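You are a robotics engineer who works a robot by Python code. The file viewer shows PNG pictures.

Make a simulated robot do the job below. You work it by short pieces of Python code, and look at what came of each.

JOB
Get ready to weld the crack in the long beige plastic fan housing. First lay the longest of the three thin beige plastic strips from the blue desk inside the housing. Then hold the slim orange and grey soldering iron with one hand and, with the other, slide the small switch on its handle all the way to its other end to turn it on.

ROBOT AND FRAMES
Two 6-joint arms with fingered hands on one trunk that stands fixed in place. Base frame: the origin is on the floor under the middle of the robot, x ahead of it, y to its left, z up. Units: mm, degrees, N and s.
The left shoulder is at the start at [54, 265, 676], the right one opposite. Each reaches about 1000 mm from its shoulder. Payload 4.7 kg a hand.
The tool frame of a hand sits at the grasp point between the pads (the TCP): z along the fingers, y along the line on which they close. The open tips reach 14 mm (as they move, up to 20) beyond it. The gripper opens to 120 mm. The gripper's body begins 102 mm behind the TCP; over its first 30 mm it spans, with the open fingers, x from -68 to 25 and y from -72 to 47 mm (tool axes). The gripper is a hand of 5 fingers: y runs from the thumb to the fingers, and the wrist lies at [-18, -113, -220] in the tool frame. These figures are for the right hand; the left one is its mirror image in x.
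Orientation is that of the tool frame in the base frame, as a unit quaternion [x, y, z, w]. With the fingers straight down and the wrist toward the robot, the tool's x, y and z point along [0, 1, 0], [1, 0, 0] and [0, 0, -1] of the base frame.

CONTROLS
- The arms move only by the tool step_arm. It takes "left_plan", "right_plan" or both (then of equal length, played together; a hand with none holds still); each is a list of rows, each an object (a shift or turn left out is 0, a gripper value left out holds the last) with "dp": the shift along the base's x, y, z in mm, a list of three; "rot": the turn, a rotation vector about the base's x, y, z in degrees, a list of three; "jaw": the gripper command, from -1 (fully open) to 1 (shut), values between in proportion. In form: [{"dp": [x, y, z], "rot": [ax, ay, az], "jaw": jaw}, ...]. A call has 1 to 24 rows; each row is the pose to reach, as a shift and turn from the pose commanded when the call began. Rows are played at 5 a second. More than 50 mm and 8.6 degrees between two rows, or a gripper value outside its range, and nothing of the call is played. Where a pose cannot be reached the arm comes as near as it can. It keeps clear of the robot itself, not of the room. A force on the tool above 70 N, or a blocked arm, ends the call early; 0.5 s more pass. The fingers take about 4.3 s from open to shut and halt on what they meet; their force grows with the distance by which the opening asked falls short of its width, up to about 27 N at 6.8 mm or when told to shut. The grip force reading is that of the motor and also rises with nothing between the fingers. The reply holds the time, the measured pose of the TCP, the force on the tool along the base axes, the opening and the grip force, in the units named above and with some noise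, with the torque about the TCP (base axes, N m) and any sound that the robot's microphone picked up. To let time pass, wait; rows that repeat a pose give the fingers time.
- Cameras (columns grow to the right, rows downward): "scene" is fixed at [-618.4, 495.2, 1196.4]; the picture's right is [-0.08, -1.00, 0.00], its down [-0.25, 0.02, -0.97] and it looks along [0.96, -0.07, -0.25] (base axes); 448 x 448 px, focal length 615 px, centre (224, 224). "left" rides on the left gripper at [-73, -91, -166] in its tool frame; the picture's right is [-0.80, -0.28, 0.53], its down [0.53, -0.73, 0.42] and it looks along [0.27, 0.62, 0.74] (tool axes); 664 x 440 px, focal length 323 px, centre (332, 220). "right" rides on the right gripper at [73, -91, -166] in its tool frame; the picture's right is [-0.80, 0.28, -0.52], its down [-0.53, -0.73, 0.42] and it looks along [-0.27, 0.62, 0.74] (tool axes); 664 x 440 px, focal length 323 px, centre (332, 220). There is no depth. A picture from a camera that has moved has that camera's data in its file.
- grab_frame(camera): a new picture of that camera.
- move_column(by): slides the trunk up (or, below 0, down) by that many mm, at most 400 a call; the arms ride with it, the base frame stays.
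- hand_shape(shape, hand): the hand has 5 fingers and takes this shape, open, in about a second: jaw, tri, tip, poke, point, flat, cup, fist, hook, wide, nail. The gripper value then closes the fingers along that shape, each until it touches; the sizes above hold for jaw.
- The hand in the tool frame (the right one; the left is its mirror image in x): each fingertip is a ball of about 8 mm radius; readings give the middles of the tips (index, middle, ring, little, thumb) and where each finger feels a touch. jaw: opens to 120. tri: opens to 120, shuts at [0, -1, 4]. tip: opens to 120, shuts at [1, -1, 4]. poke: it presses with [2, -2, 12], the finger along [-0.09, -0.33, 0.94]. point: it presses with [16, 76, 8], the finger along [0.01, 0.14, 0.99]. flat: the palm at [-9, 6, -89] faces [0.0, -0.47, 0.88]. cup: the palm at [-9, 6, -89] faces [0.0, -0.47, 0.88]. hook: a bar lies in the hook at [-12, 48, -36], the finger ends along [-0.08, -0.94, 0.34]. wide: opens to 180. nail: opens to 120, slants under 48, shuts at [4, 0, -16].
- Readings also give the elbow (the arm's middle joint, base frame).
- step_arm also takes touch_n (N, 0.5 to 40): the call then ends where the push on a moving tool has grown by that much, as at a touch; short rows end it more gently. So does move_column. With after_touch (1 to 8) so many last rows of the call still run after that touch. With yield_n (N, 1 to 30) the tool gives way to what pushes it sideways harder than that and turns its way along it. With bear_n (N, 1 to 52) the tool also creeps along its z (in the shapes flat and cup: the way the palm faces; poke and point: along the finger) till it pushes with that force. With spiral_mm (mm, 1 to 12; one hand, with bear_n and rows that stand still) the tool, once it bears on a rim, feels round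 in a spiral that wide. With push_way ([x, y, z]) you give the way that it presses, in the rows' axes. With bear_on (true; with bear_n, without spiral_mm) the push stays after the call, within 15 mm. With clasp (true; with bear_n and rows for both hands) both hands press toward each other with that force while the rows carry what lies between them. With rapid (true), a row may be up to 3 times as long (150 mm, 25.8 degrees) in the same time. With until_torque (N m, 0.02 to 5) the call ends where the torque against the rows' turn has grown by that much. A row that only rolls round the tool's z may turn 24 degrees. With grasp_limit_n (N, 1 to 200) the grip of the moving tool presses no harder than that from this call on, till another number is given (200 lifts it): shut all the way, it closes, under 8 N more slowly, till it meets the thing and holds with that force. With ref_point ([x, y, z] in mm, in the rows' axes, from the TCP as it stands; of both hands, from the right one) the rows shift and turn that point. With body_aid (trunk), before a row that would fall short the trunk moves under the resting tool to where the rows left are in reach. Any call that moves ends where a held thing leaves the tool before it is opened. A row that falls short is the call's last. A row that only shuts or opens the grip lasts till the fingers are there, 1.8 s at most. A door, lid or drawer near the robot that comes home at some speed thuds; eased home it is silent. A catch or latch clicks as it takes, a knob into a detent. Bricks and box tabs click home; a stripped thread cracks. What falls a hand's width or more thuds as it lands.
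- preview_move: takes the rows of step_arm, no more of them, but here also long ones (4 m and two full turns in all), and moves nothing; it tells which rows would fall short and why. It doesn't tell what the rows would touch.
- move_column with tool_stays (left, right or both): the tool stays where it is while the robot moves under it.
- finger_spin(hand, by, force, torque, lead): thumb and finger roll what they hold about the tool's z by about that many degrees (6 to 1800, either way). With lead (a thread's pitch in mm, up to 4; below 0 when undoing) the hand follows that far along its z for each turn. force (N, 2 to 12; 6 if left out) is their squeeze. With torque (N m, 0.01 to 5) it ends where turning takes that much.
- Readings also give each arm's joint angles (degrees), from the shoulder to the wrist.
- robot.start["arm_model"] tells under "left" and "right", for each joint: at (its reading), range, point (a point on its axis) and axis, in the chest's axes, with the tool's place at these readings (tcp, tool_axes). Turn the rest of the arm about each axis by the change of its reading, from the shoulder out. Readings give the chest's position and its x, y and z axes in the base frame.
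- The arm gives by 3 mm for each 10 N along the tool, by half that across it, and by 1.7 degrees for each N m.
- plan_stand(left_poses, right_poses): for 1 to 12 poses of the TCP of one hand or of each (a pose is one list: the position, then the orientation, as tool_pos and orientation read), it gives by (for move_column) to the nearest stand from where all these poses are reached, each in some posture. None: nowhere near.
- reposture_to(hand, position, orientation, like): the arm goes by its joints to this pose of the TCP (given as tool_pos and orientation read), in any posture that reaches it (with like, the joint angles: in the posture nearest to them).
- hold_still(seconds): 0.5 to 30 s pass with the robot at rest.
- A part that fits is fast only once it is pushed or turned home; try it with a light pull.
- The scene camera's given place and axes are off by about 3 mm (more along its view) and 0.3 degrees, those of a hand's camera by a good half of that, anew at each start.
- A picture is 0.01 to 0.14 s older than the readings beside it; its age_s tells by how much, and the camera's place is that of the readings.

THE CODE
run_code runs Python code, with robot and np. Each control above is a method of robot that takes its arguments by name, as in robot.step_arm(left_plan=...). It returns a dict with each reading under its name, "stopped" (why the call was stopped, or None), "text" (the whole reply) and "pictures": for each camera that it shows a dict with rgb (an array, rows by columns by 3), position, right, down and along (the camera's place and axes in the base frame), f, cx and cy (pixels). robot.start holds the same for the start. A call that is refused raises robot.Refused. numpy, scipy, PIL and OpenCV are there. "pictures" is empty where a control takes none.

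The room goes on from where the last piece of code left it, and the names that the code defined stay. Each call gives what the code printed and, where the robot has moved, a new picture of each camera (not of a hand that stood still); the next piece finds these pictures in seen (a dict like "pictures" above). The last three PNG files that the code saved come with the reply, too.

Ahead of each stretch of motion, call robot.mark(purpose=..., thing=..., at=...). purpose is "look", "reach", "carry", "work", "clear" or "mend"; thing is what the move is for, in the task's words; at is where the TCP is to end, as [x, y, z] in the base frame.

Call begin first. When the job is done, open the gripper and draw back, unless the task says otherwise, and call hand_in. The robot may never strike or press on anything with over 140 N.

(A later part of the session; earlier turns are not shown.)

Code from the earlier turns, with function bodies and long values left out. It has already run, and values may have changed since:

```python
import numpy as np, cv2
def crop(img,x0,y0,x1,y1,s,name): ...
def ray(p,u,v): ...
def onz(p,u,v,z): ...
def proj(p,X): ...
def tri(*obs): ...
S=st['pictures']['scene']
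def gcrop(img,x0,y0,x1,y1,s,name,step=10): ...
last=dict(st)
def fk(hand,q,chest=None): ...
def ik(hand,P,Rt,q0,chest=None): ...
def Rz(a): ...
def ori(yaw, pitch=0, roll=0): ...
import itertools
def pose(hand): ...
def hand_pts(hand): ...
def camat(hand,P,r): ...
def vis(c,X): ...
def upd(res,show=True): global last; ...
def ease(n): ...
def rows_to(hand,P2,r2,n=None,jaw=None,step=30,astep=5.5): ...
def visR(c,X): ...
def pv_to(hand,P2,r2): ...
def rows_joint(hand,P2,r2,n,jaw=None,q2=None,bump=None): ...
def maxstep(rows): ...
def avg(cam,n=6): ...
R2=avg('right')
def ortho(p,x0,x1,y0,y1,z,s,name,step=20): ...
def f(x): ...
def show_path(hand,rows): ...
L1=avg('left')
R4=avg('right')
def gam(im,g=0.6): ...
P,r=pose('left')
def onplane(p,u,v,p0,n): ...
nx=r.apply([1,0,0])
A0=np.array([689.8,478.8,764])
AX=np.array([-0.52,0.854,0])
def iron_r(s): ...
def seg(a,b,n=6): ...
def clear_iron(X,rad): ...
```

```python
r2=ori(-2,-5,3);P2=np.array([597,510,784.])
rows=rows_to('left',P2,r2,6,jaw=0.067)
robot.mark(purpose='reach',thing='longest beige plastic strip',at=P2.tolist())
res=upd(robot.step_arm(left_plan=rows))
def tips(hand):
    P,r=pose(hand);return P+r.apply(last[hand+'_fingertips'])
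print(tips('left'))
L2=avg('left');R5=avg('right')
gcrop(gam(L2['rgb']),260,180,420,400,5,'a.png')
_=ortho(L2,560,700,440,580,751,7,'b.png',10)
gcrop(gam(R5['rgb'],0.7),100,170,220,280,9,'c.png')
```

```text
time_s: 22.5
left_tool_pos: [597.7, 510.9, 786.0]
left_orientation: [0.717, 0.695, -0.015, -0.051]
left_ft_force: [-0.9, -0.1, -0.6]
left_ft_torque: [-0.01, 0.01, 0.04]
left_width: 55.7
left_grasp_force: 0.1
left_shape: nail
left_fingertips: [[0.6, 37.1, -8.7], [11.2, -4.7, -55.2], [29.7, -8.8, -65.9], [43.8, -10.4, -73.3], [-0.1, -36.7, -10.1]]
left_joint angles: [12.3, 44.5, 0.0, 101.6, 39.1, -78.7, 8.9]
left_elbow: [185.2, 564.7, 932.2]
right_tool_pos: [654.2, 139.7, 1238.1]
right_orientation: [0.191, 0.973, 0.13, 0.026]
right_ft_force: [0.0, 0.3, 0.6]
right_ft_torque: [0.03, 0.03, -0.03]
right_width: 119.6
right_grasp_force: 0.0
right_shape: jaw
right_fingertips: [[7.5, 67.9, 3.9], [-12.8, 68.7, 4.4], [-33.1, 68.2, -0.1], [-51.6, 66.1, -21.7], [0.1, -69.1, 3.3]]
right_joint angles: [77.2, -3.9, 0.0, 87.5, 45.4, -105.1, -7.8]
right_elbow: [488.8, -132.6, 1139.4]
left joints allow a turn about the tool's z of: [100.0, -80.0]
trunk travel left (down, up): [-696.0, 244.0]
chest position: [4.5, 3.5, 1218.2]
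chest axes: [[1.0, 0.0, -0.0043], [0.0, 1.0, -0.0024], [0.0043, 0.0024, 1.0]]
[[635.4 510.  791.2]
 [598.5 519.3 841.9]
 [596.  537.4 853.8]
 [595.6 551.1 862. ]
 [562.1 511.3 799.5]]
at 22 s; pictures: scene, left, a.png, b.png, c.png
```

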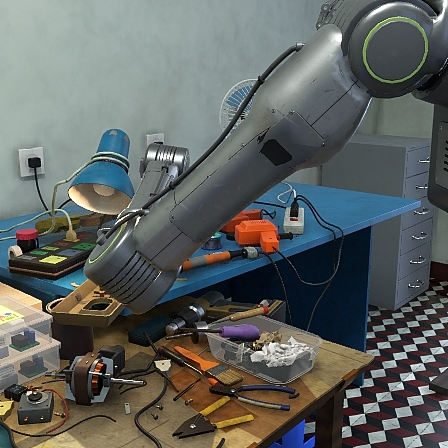

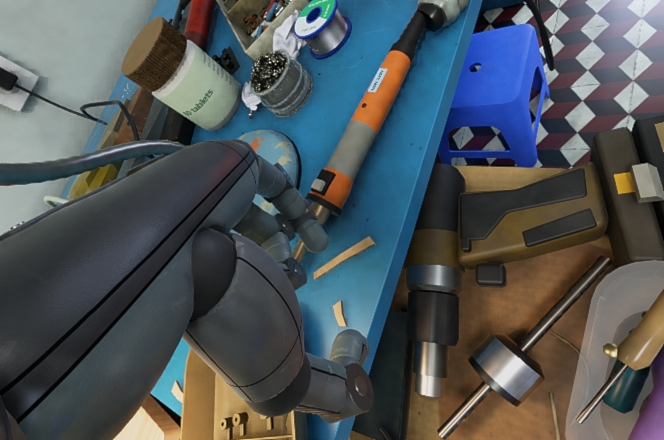

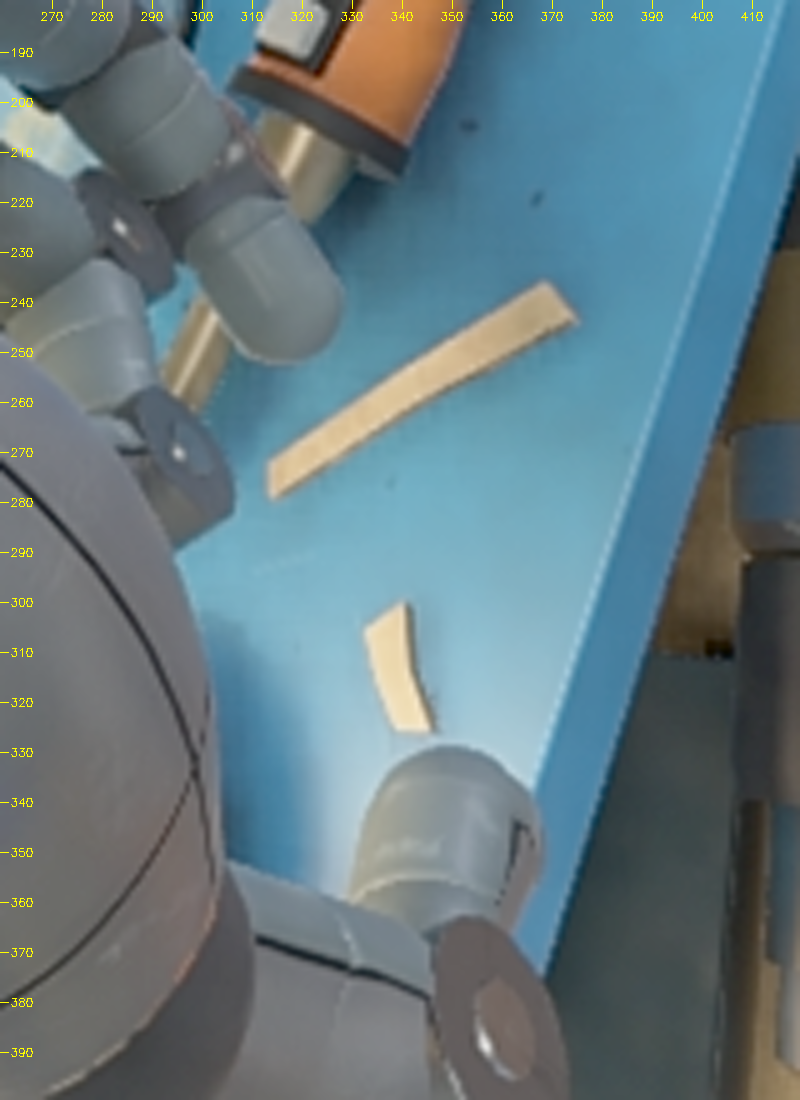

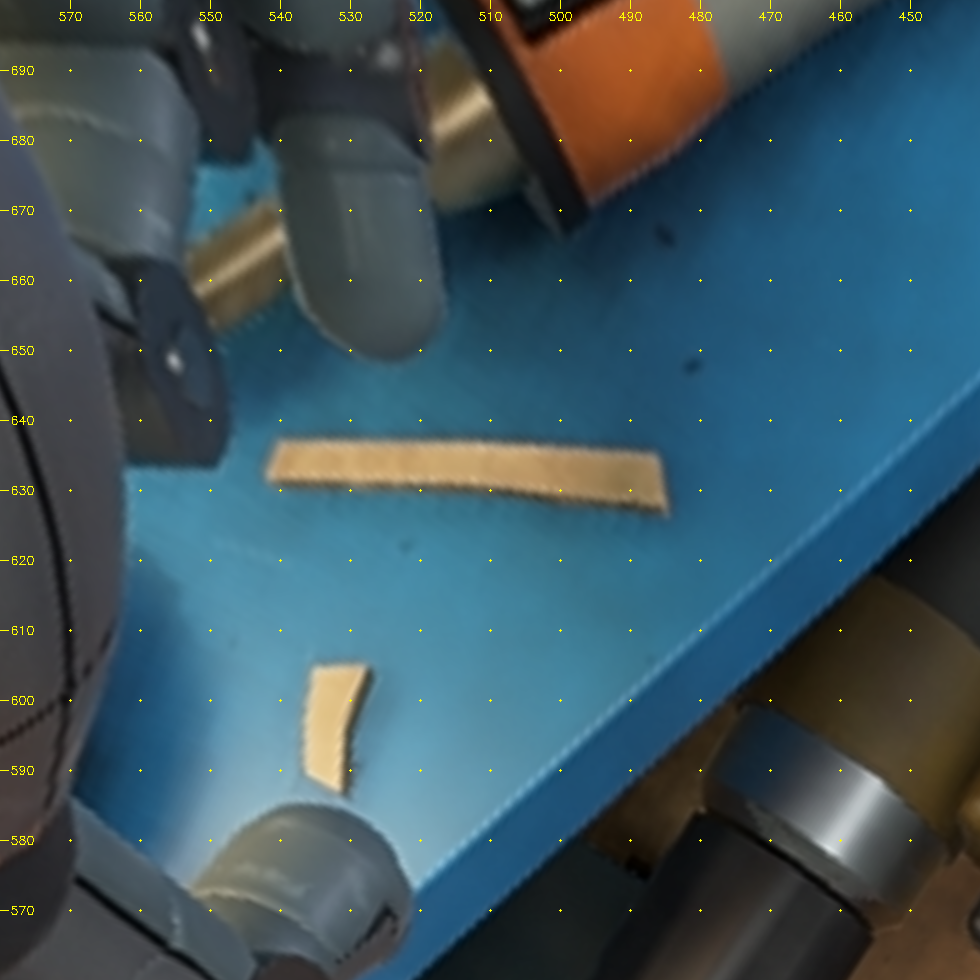

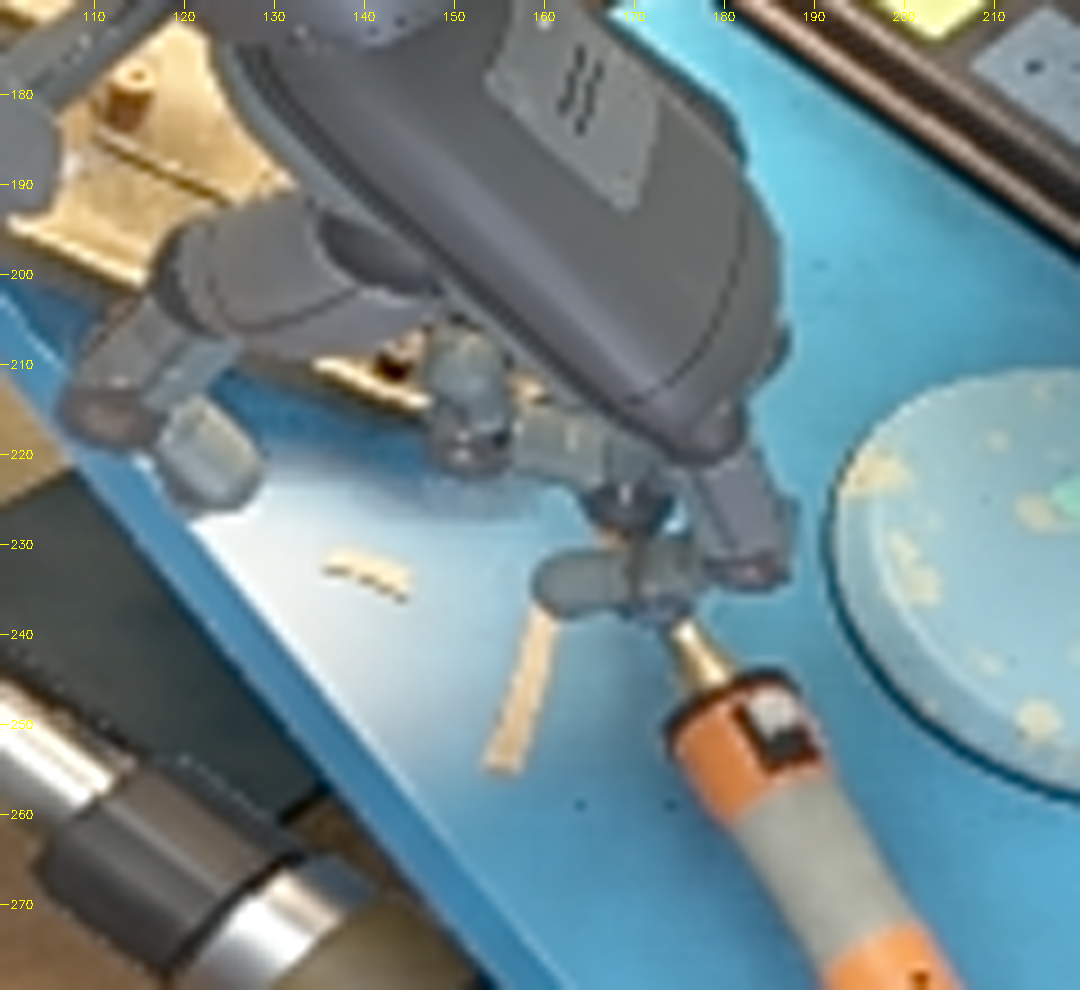

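```python
L2g=dict(L2);L2g['rgb']=gam(L2['rgb'],0.8)
_=ortho(L2g,540,680,630,770,751,6,'a.png',10)
gcrop(gam(L2['rgb']),290,140,380,230,10,'b.png',5)
P,r=pose('left');nx=r.apply([1,0,0])
dip=r.inv().apply(onplane(L2,309.5,208,P+nx*-8,nx)-P);print(dip)
print('strip corner',tri((L1,368.3,289.3),(L2,368.7,235.7)),tri((L1,374.5,297.3),(L2,375,244)),'speck',tri((L1,367.3,271),(L2,367,219.3)))
for o in [(-2,-5,3),(-6,-12,4),(-8,-14,4)]:
    rr=ori(*o);p=np.array([633.2,511,759])-rr.apply([0.6,37.1,-8.7])
    print(o,p,[round(clear_iron(p+rr.apply(x),8),1) for x in seg([0.6,37.1,-8.7],[0,55,-16],3)+seg([0,55,-16],[-1,72,-42],4)],p+rr.apply([18,-113,-220]))
```

```text
[ -8.   52.9 -17.9]
strip corner (array([638.6, 487. , 743.8]), [1.0, 1.0]) (array([638.4, 490. , 727.1]), [1.0, 1.0]) speck (array([655.2, 483.3, 738. ]), [1.0, 1.0])
(-2, -5, 3) [595.5 512.  753.5] [np.float64(20.7), np.float64(12.8), np.float64(5.0), np.float64(5.0), np.float64(2.0), np.float64(-0.5), np.float64(2.4)] [502.4 521.2 983.2]
(-6, -12, 4) [595.3 514.4 758.2] [np.float64(20.7), np.float64(13.1), np.float64(5.0), np.float64(5.0), np.float64(-0.3), np.float64(-4.5), np.float64(-2.8)] [531.  522.5 997.5]
(-8, -14, 4) [595.4 515.7 759.5] [np.float64(20.7), np.float64(13.3), np.float64(5.3), np.float64(5.3), np.float64(-0.6), np.float64(-5.7), np.float64(-4.3)] [ 539.7  524.7 1001. ]
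at 22 s; pictures: a.png, b.png
```

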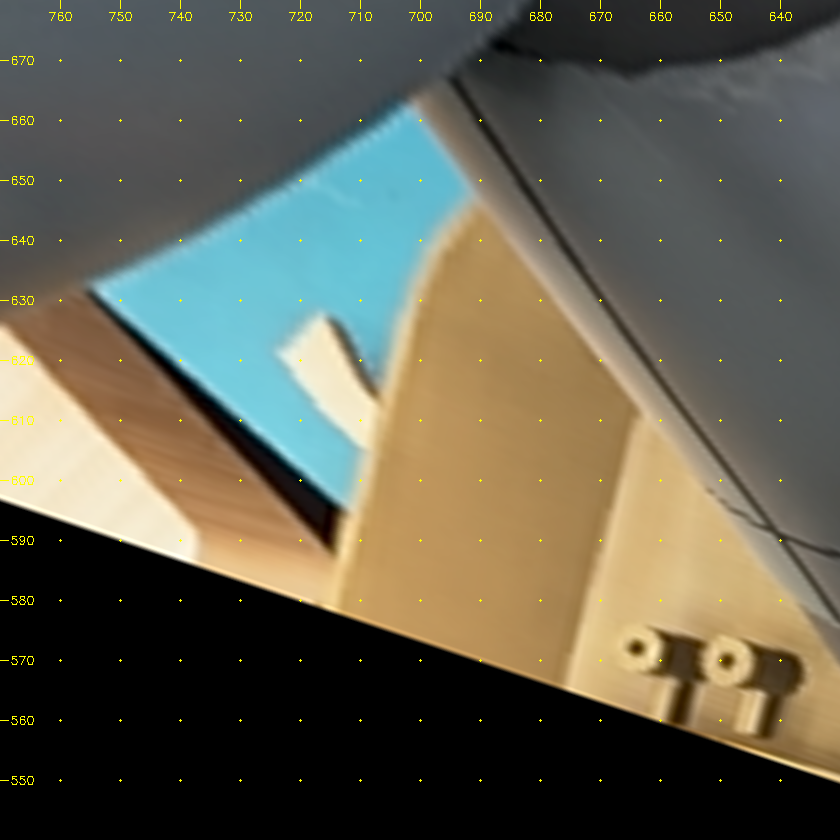

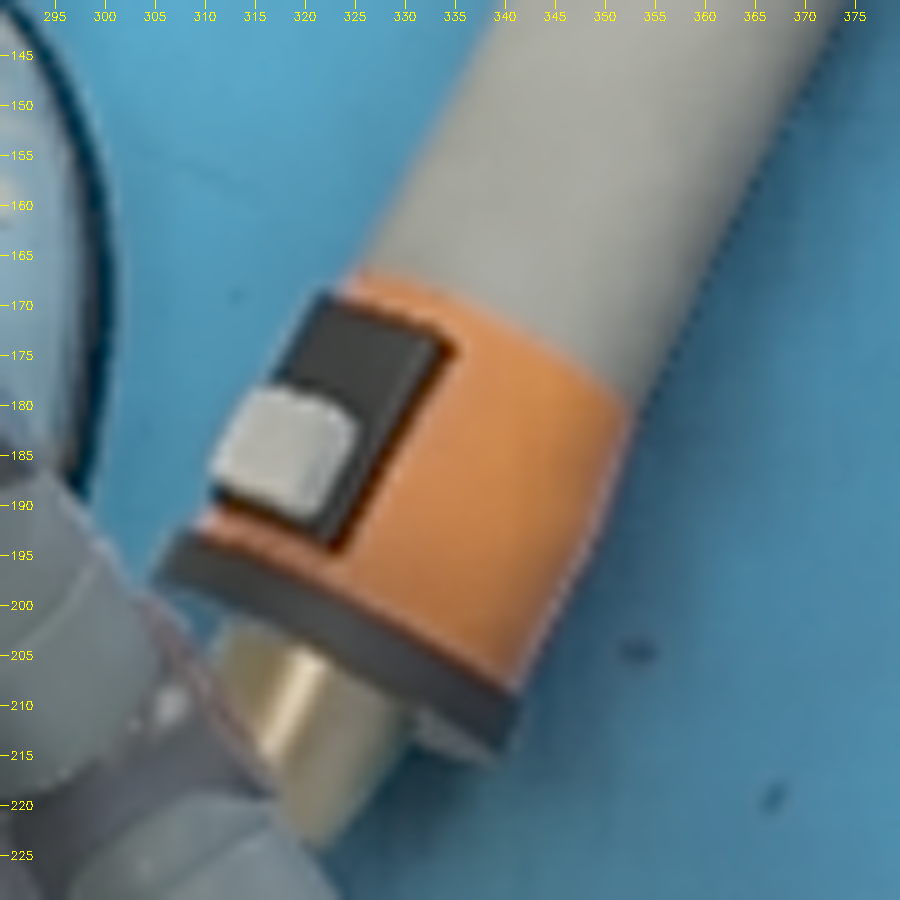

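```python
rr=ori(3,-1.5,3);p=np.array([633.0,512,759])-rr.apply([0.6,37.1,-8.7])
print(p,[round(clear_iron(p+rr.apply(x),7.7),1) for x in seg([0.6,37.1,-8.7],[0,54,-17.5],3)+seg([0,54,-17.5],[-1,69,-43],4)],p+rr.apply([18,-113,-220]),p+rr.apply([0,-36.7,-10]))
robot.mark(purpose='reach',thing='longest beige plastic strip',at=p.tolist())
rows=rows_to('left',p+[0,0,6],rr,4)
b=rows[-1]
for k in range(1,10): rows.append(dict(dp=(np.array(b['dp'])+[0,0,-1.3*k]).tolist(),rot=b['rot']))
res=upd(robot.step_arm(left_plan=rows,touch_n=2.0))
print(tips('left'))
L3=avg('left',4)
gcrop(gam(L3['rgb']),260,150,420,330,6,'a.png')
```

```text
[595.7 509.9 751.3] [np.float64(20.6), np.float64(12.9), np.float64(5.9), np.float64(5.9), np.float64(5.6), np.float64(5.6), np.float64(8.3)] [488.4 510.5 974.8] [559.4 507.4 762.2]
time_s: 26.0
left_tool_pos: [593.6, 509.1, 749.1]
left_orientation: [0.687, 0.726, 0.011, -0.028]
left_ft_force: [-1.5, 0.5, 2.8]
left_ft_torque: [0.0, -0.1, 0.01]
left_width: 55.7
left_grasp_force: 0.0
left_shape: nail
left_fingertips: [[-0.1, 36.1, -9.4], [11.2, -4.7, -55.2], [29.7, -8.8, -65.9], [43.8, -10.4, -73.3], [-0.1, -36.7, -10.1]]
left_touch: [[-3.7, 38.2, 0.3], -, -, -, -]
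left_joint angles: [8.5, 40.7, 0.0, 101.5, 31.6, -72.2, 12.4]
left_elbow: [163.0, 543.3, 903.1]
right_tool_pos: [654.1, 139.6, 1238.1]
right_orientation: [0.191, 0.973, 0.13, 0.026]
right_ft_force: [0.1, -0.2, 0.6]
right_ft_torque: [-0.03, 0.01, 0.0]
right_width: 119.6
right_grasp_force: 0.0
right_shape: jaw
right_fingertips: [[7.5, 67.9, 3.9], [-12.8, 68.7, 4.4], [-33.1, 68.2, -0.1], [-51.6, 66.1, -21.7], [0.1, -69.1, 3.3]]
right_joint angles: [77.2, -3.9, 0.0, 87.4, 45.3, -105.1, -7.9]
right_elbow: [488.8, -132.6, 1139.4]
left joints allow a turn about the tool's z of: [110.0, -90.0]
trunk travel left (down, up): [-696.0, 244.0]
chest position: [4.1, 3.2, 1218.2]
chest axes: [[1.0, 0.0, -0.0039], [0.0, 1.0, -0.0021], [0.0039, 0.0021, 1.0]]
stopped in row 13 (left hand): the force on the tool changed by as much as was asked; the commanded pose now lies on the row's line, as far along as the tool got
[[629.9 510.5 757.7]
 [589.7 517.  804.9]
 [584.9 534.6 816.7]
 [582.7 548.2 824.9]
 [557.2 506.4 760. ]]
at 26 s; pictures: scene, left, a.png
```

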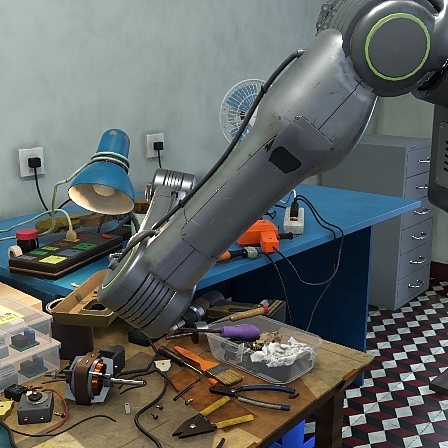

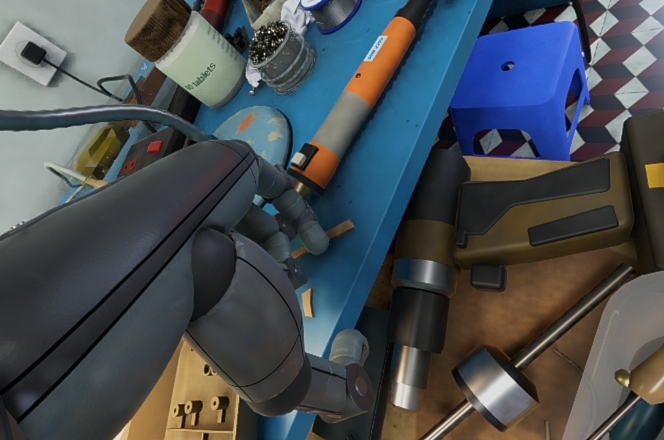

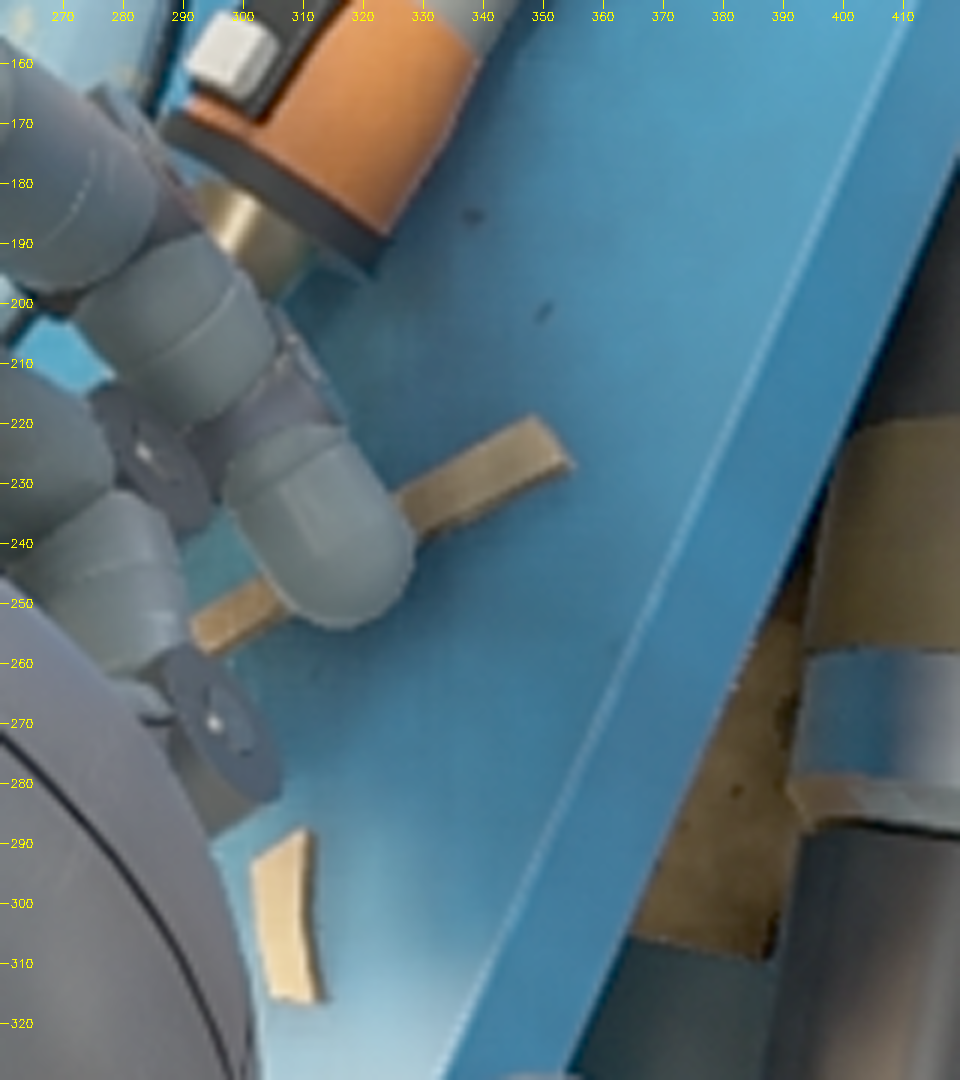

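```python
def g(p,k=0.7):
    q=dict(p);q['rgb']=gam(p['rgb'],k);return q
_=ortho(g(L3),560,700,440,580,750.5,7,'b.png',10)
print([proj(L3,x) for x in tips('left')])
print('corner',tri((L1,368.3,289.3),(L2,368.7,235.7),(L3,348.7,218.7)),'speck',tri((L1,367.3,271),(L2,367,219.3),(L3,350.3,201.3)))
print('small',tri((L2,341,300),(L3,311,287.7)), 'small/scene',tri((L2,339.5,313),(L3,307.5,303),(S,163.2,285)))
print('end/scene',tri((L2,371.8,240),(L3,352,223),(L1,371.4,293.3),(S,186.5,279)))
R6=avg('right');gcrop(gam(R6['rgb'],0.7),110,200,210,280,10,'a.png');print(proj(R6,tips('left')[0]))
```

```text
[array([313.2, 238.7]), array([262.4, 278.5]), array([219.1, 298.1]), array([185.3, 311.4]), array([346.4, 344.9])]
corner (array([638.4, 487. , 744. ]), [1.1, 0.9, 0.2]) speck (array([654.1, 482.9, 739.8]), [1.1, 1.0, 0.1])
small (array([609.5, 532.8, 739. ]), [0.3, 0.3]) small/scene (array([595.6, 531.2, 750.9]), [1.5, 1.3, 0.5])
end/scene (array([629.9, 483.4, 750.9]), [2.1, 1.0, 0.7, 1.7])
[157.7 241.9]
at 26 s; pictures: b.png, a.png
```

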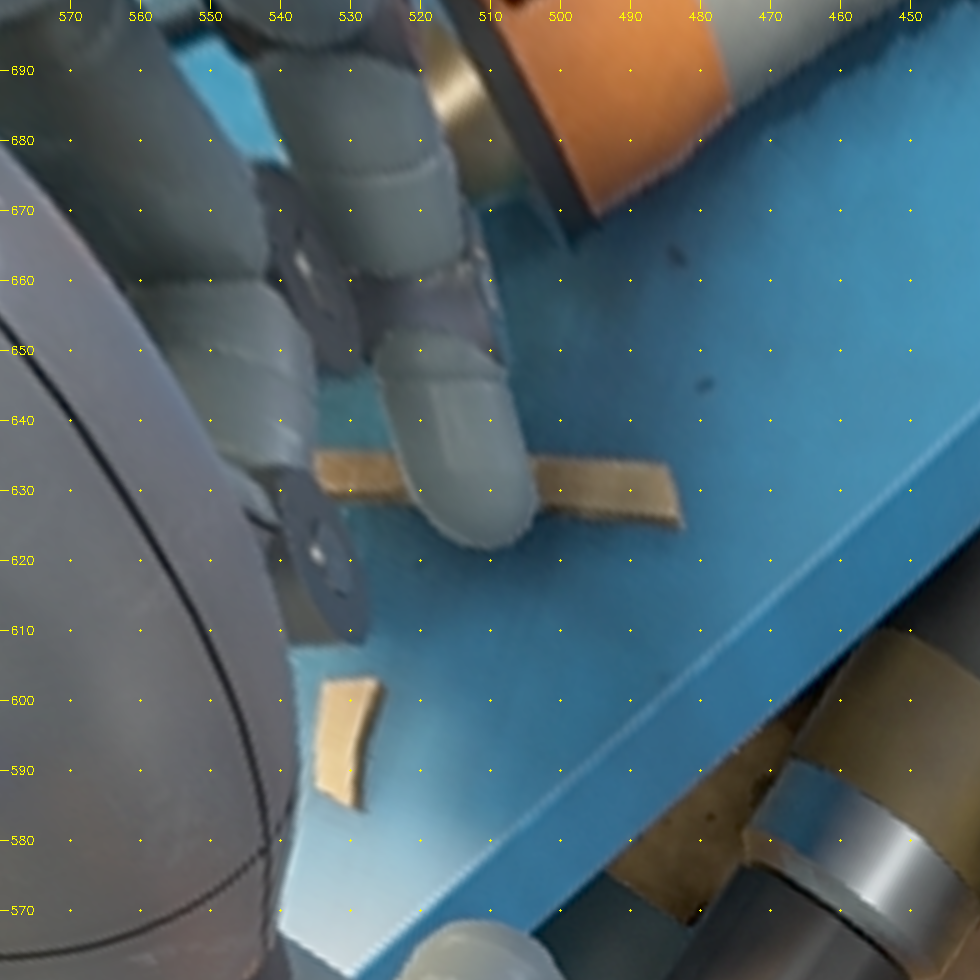

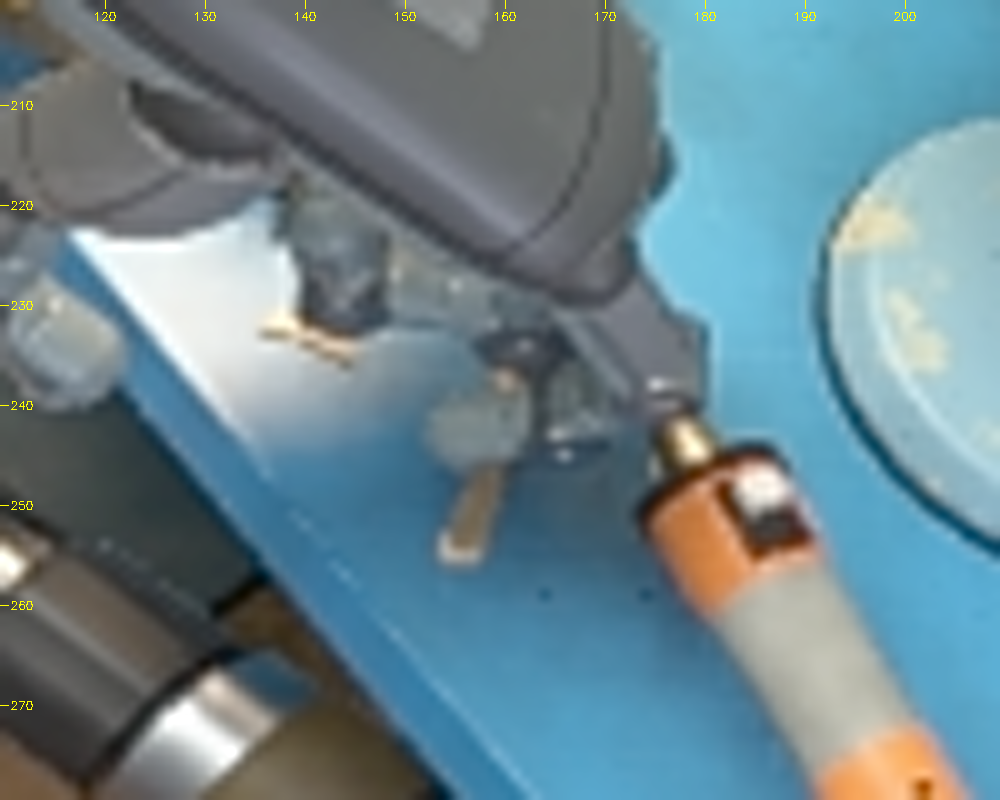

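```python
P,r=pose('left')
robot.mark(purpose='work',thing='longest beige plastic strip',at=(P+[-22,-18,0]).tolist())
rows=[dict(dp=[-22*t,-18*t,0]) for t in ease(9)]
res=upd(robot.step_arm(left_plan=rows),False)
def brief(h):
    print({k:last.get(k) for k in [h+'_tool_pos',h+'_ft_force',h+'_ft_torque',h+'_width',h+'_grasp_force',h+'_joint angles']},'touch',res.get(h+'_touch'),'stopped',res['stopped'])
    print([l for l in res['text'].split('\n') if not l.startswith(('left_','right_','chest','trunk','time'))]);print(tips(h)[[0,4]])
brief('left')
L4=avg('left',4)
_=ortho(g(L4),560,700,430,570,750.5,7,'b.png',10)
```

```text
{'left_tool_pos': [572.3, 490.7, 748.4], 'left_ft_force': [0.1, -0.1, -0.2], 'left_ft_torque': [-0.02, -0.02, 0.0], 'left_width': 55.9, 'left_grasp_force': 0.0, 'left_joint angles': [6.0, 39.7, 0.0, 106.5, 29.8, -74.2, 14.5]} touch [[-3.6, 35.3, 1.6], None, None, None, None] stopped None
["left joints allow a turn about the tool's z of: [110.0, -80.0]"]
[[609.1 492.1 755.7]
 [535.8 487.1 759.4]]
at 28 s; pictures: scene, left, b.png
```

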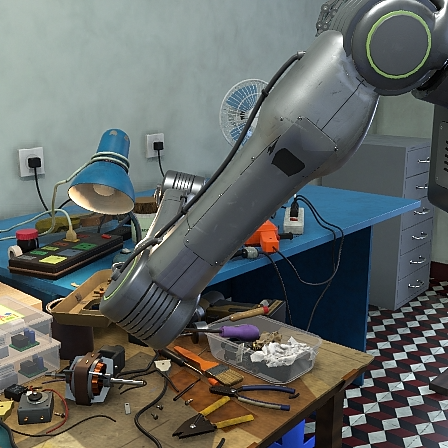

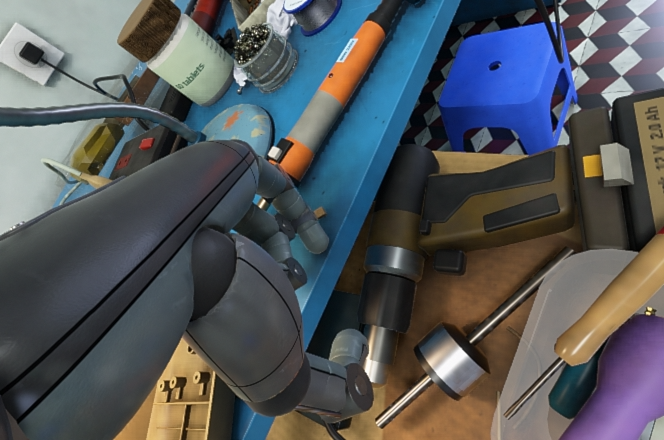

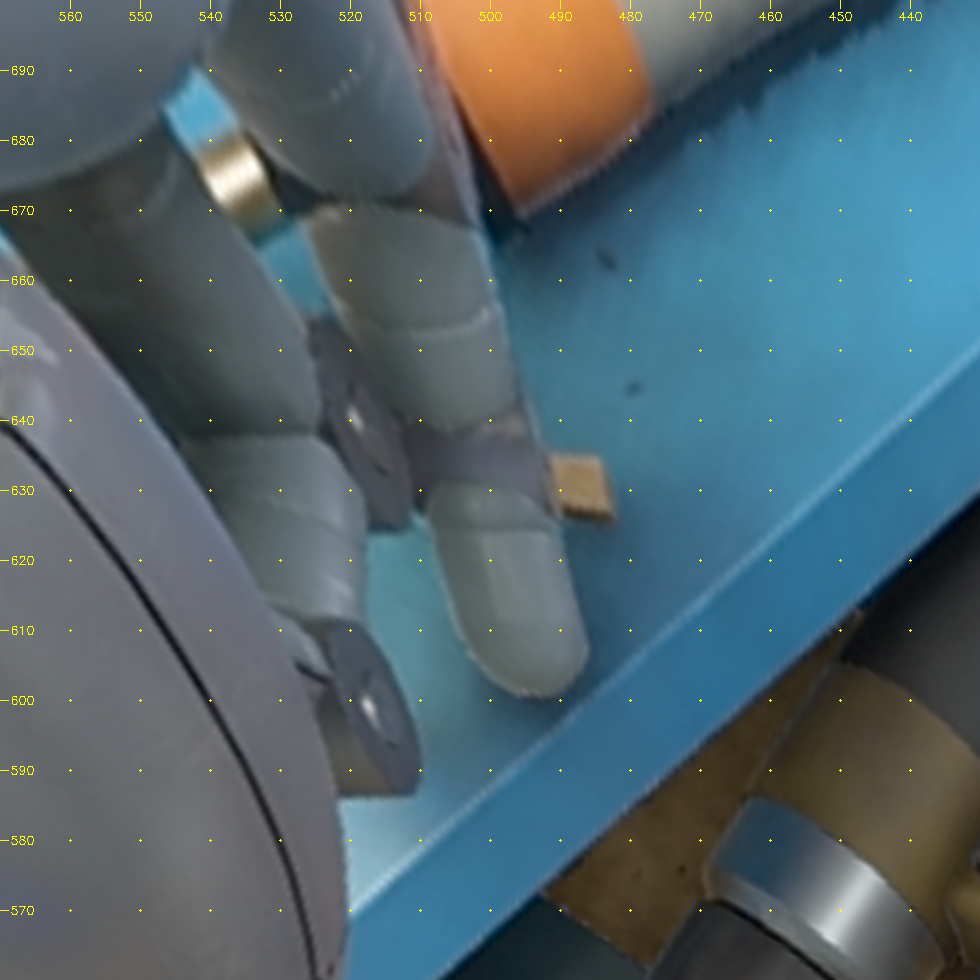

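```python
def rows_via(hand,pts,rots,n,jaw=None):
    # Bezier through control points, orientation eased to the last
    P,r=pose(hand);C=[P]+[np.array(p,float) for p in pts];rv=(rots*r.inv()).as_rotvec(degrees=True);out=[]
    for t in ease(n):
        c=list(C)
        while len(c)>1:c=[a+(b-a)*t for a,b in zip(c[:-1],c[1:])]
        d=dict(dp=(c[0]-P).tolist(),rot=(rv*t).tolist())
        if jaw is not None:d['jaw']=jaw
        out.append(d)
    return out
P,r=pose('left')
rr=ori(3,7,2);p=np.array([640,511,768])-rr.apply([0,54,-2]);print(p)
robot.mark(purpose='mend',thing='longest beige plastic strip',at=p.tolist())
rows=rows_via('left',[P+[0,0,14]],rr,1)[:0]+rows_via('left',[P+[-2,0,18],p],rr,7,jaw=-0.5)
res=upd(robot.step_arm(left_plan=rows),False);brief('left');print(last['left_fingertips'])
L5=avg('left',4)
_=ortho(g(L5),560,700,430,570,750.5,7,'b.png',10)
R6=avg('right');gcrop(gam(R6['rgb'],0.7),100,190,210,280,10,'a.png');print(proj(R6,tips('left')[0]))
```

```text
[586.7 508.5 759.4]
{'left_tool_pos': [587.4, 508.1, 759.0], 'left_ft_force': [0.6, -0.4, 0.5], 'left_ft_torque': [0.0, 0.0, -0.01], 'left_width': 91.5, 'left_grasp_force': 0.0, 'left_joint angles': [3.3, 42.5, 0.0, 106.1, 30.7, -62.9, 16.1]} touch None stopped None
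["left joints allow a turn about the tool's z of: [120.0, -90.0]"]
[[640.4 511.3 760.5]
 [533.8 505.5 748.7]]
[[0.5, 52.9, 4.9], [11.2, -4.7, -55.2], [29.7, -8.8, -65.9], [43.8, -10.4, -73.3], [-0.2, -54.5, 3.8]]
[163.4 242. ]
at 30 s; pictures: scene, left, b.png, a.png
```

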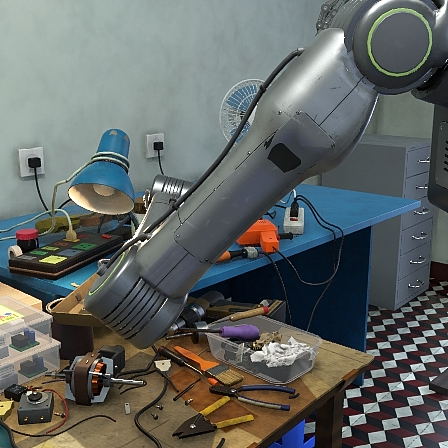

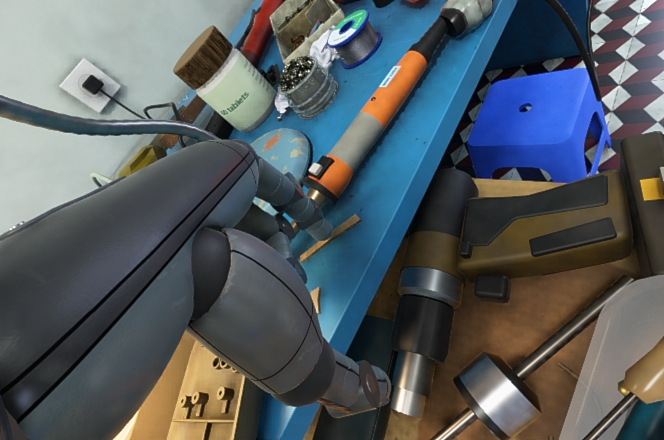

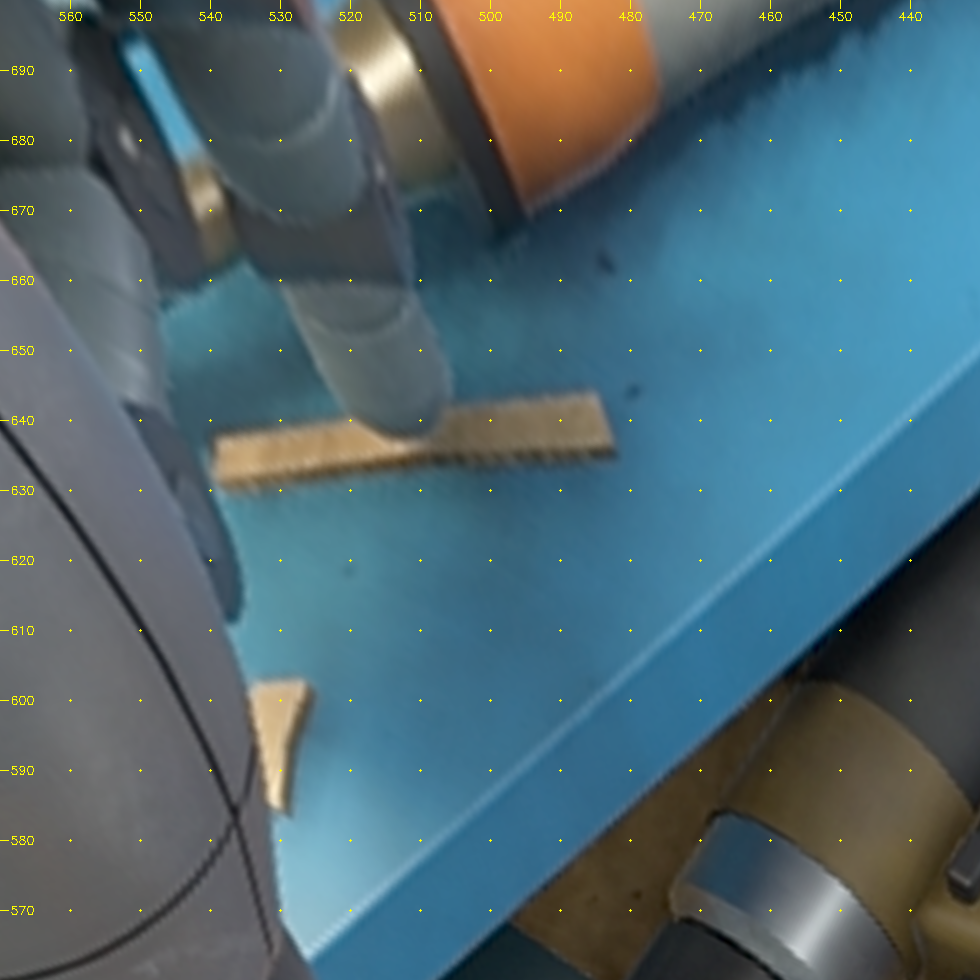

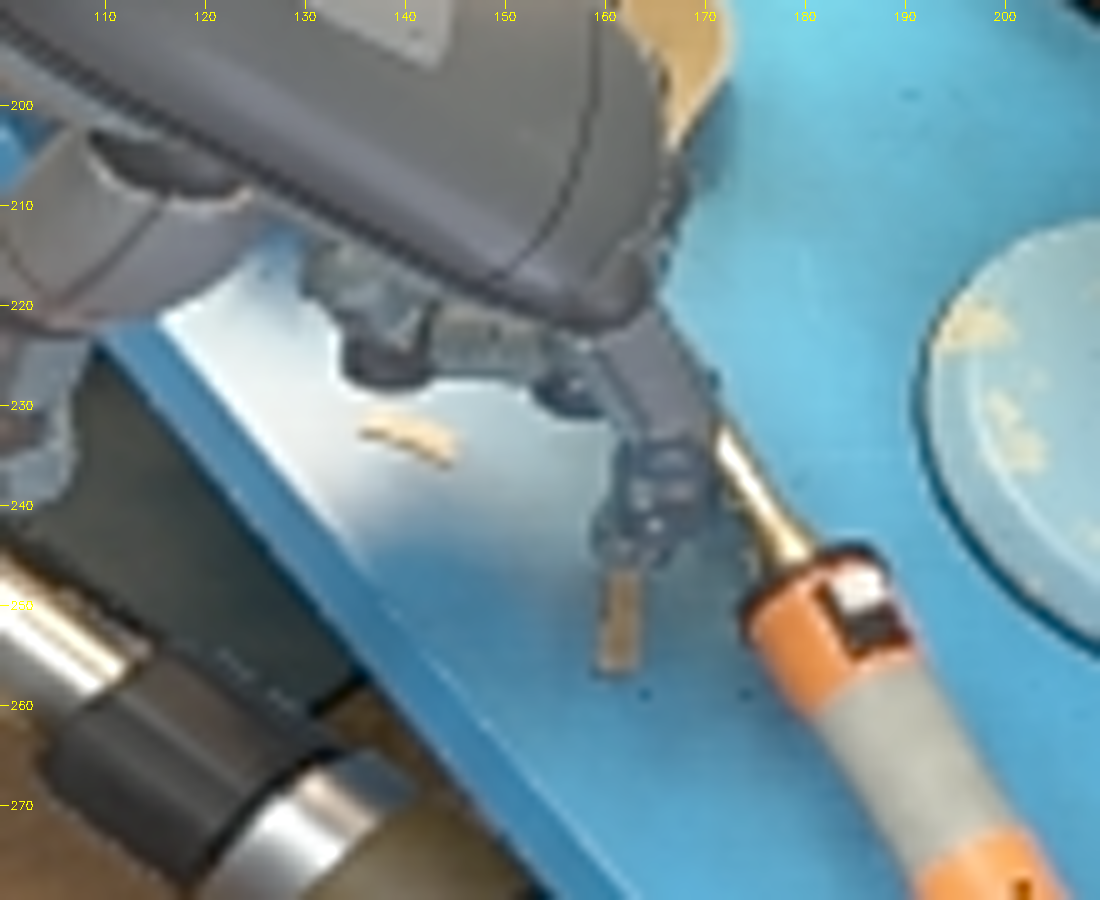

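```python
P,r=pose('left')
robot.mark(purpose='mend',thing='longest beige plastic strip',at=(P+[7,0,-5]).tolist())
rows=[dict(dp=[4,0,0]),dict(dp=[7,0,-1]),dict(dp=[7.3,0,-2.5]),dict(dp=[7.3,0,-4]),dict(dp=[7.3,0,-5])]
res=upd(robot.step_arm(left_plan=rows,touch_n=2.0),False);brief('left')
L5=avg('left',4)
_=ortho(g(L5),560,700,430,570,750.5,7,'b.png',10)
```

```text
{'left_tool_pos': [594.2, 509.5, 755.5], 'left_ft_force': [0.3, 0.6, 0.2], 'left_ft_torque': [0.01, -0.01, 0.01], 'left_width': 91.5, 'left_grasp_force': 0.0, 'left_joint angles': [4.1, 41.8, 0.0, 104.7, 30.5, -62.4, 15.2]} touch None stopped None
["left joints allow a turn about the tool's z of: [120.0, -90.0]"]
[[647.2 513.  756.9]
 [540.6 506.6 745.3]]
at 32 s; pictures: scene, left, b.png
```

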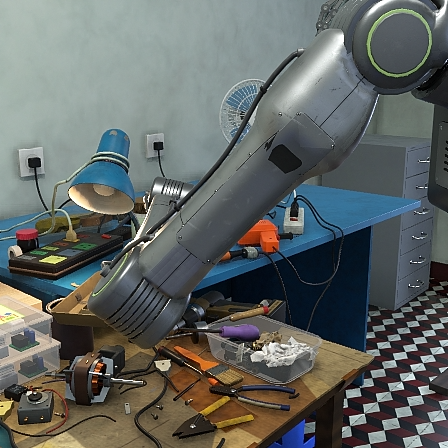

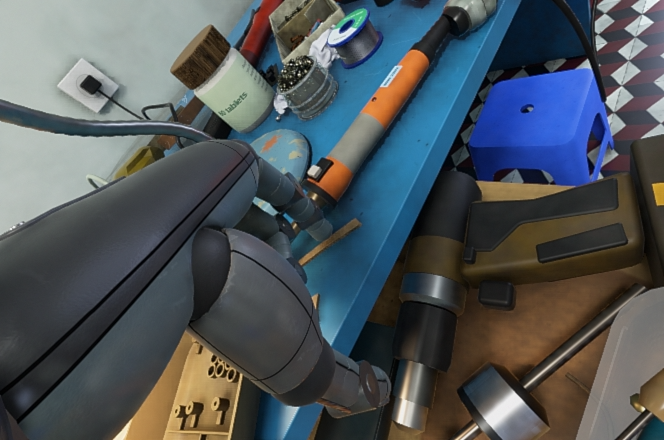

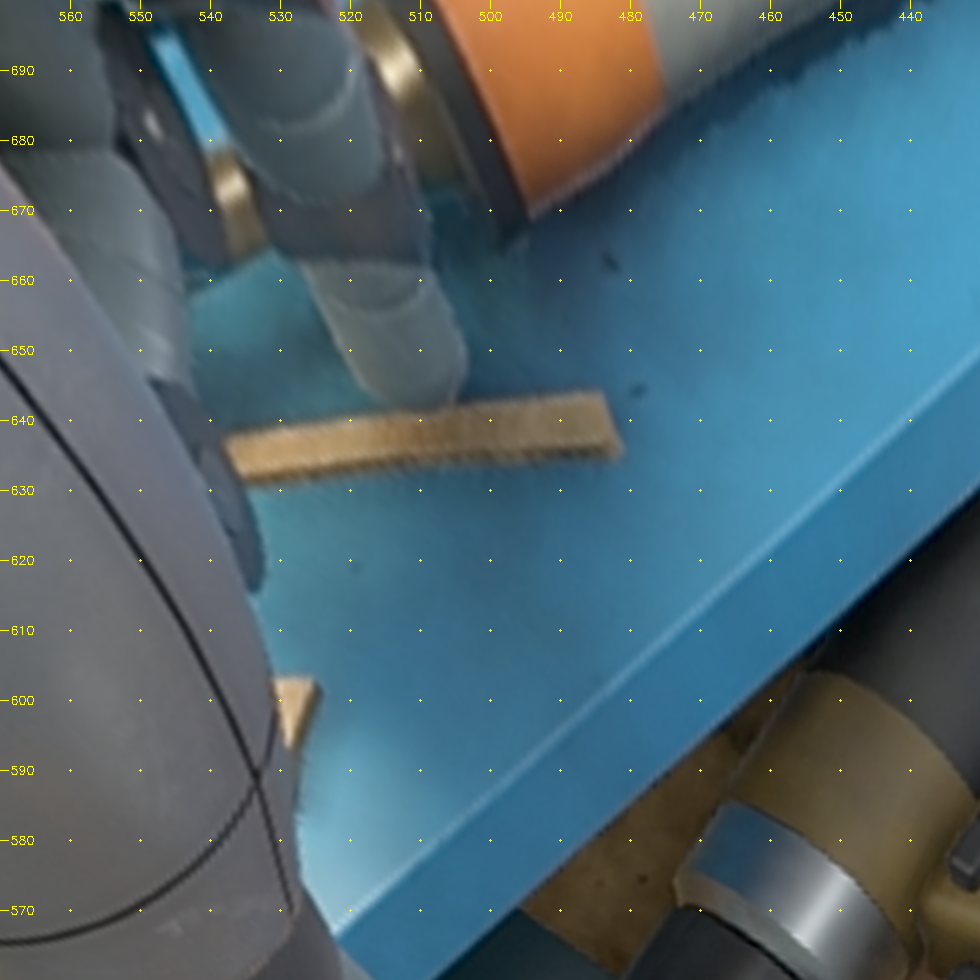

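```python
P,r=pose('left')
robot.mark(purpose='work',thing='longest beige plastic strip',at=(P+[-30,-16,-1.5]).tolist())
rows=[dict(dp=[-15*t,-8*t,-1.6*min(1,t*4+.4)]) for t in ease(6)]
res=upd(robot.step_arm(left_plan=rows),False);brief('left')
L5=avg('left',4)
_=ortho(g(L5),560,700,430,570,750.5,7,'b.png',10)
```

```text
{'left_tool_pos': [579.2, 501.1, 753.3], 'left_ft_force': [0.3, -0.3, 1.0], 'left_ft_torque': [0.02, -0.08, 0.01], 'left_width': 90.5, 'left_grasp_force': 0.0, 'left_joint angles': [2.0, 41.6, 0.0, 107.5, 29.5, -62.8, 16.5]} touch [[-0.4, 51.3, 11.9], None, None, None, None] stopped None
["left joints allow a turn about the tool's z of: [120.0, -90.0]"]
[[632.2 504.6 754.8]
 [525.6 498.2 742.9]]
at 34 s; pictures: scene, left, b.png
```

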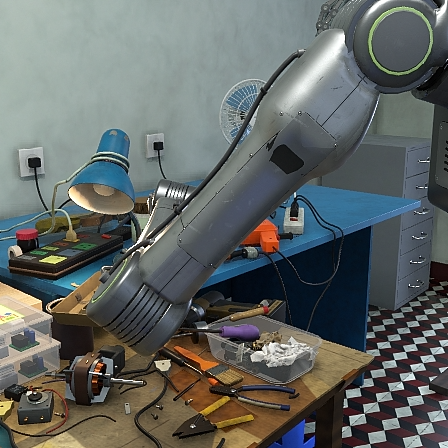

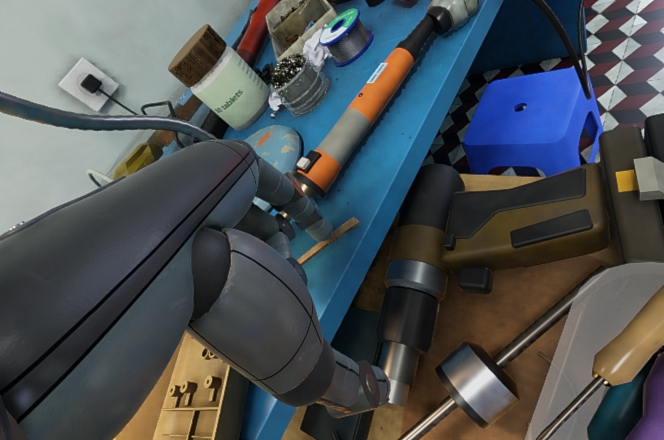

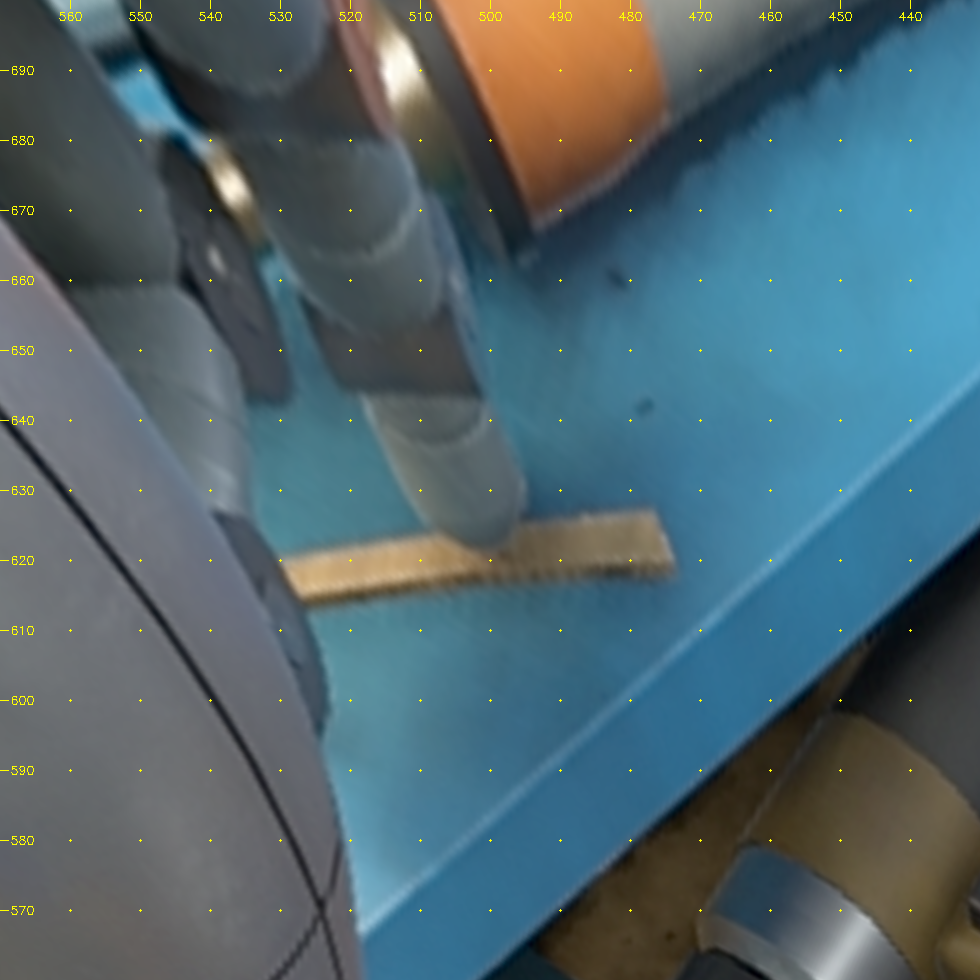

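```python
rows=[dict(dp=[-14.5*t,-10*t,0]) for t in ease(6)]
res=upd(robot.step_arm(left_plan=rows),False);brief('left')
L5=avg('left',4)
_=ortho(g(L5),560,700,430,570,750.5,7,'b.png',10)
R6=avg('right');_=ortho(g(R6,1),560,700,430,570,750.5,7,'a.png',10)
```

```text
{'left_tool_pos': [565.0, 491.0, 753.6], 'left_ft_force': [0.1, 0.2, 2.1], 'left_ft_torque': [0.0, -0.09, -0.03], 'left_width': 93.0, 'left_grasp_force': 0.0, 'left_joint angles': [0.3, 41.0, 0.0, 110.4, 28.1, -63.7, 17.7]} touch [[0.7, 53.6, 12.2], None, None, None, None] stopped None
["left joints allow a turn about the tool's z of: [120.0, -90.0]"]
[[619.  493.9 755.1]
 [511.4 488.1 743.2]]
at 35 s; pictures: scene, left, b.png, a.png
```

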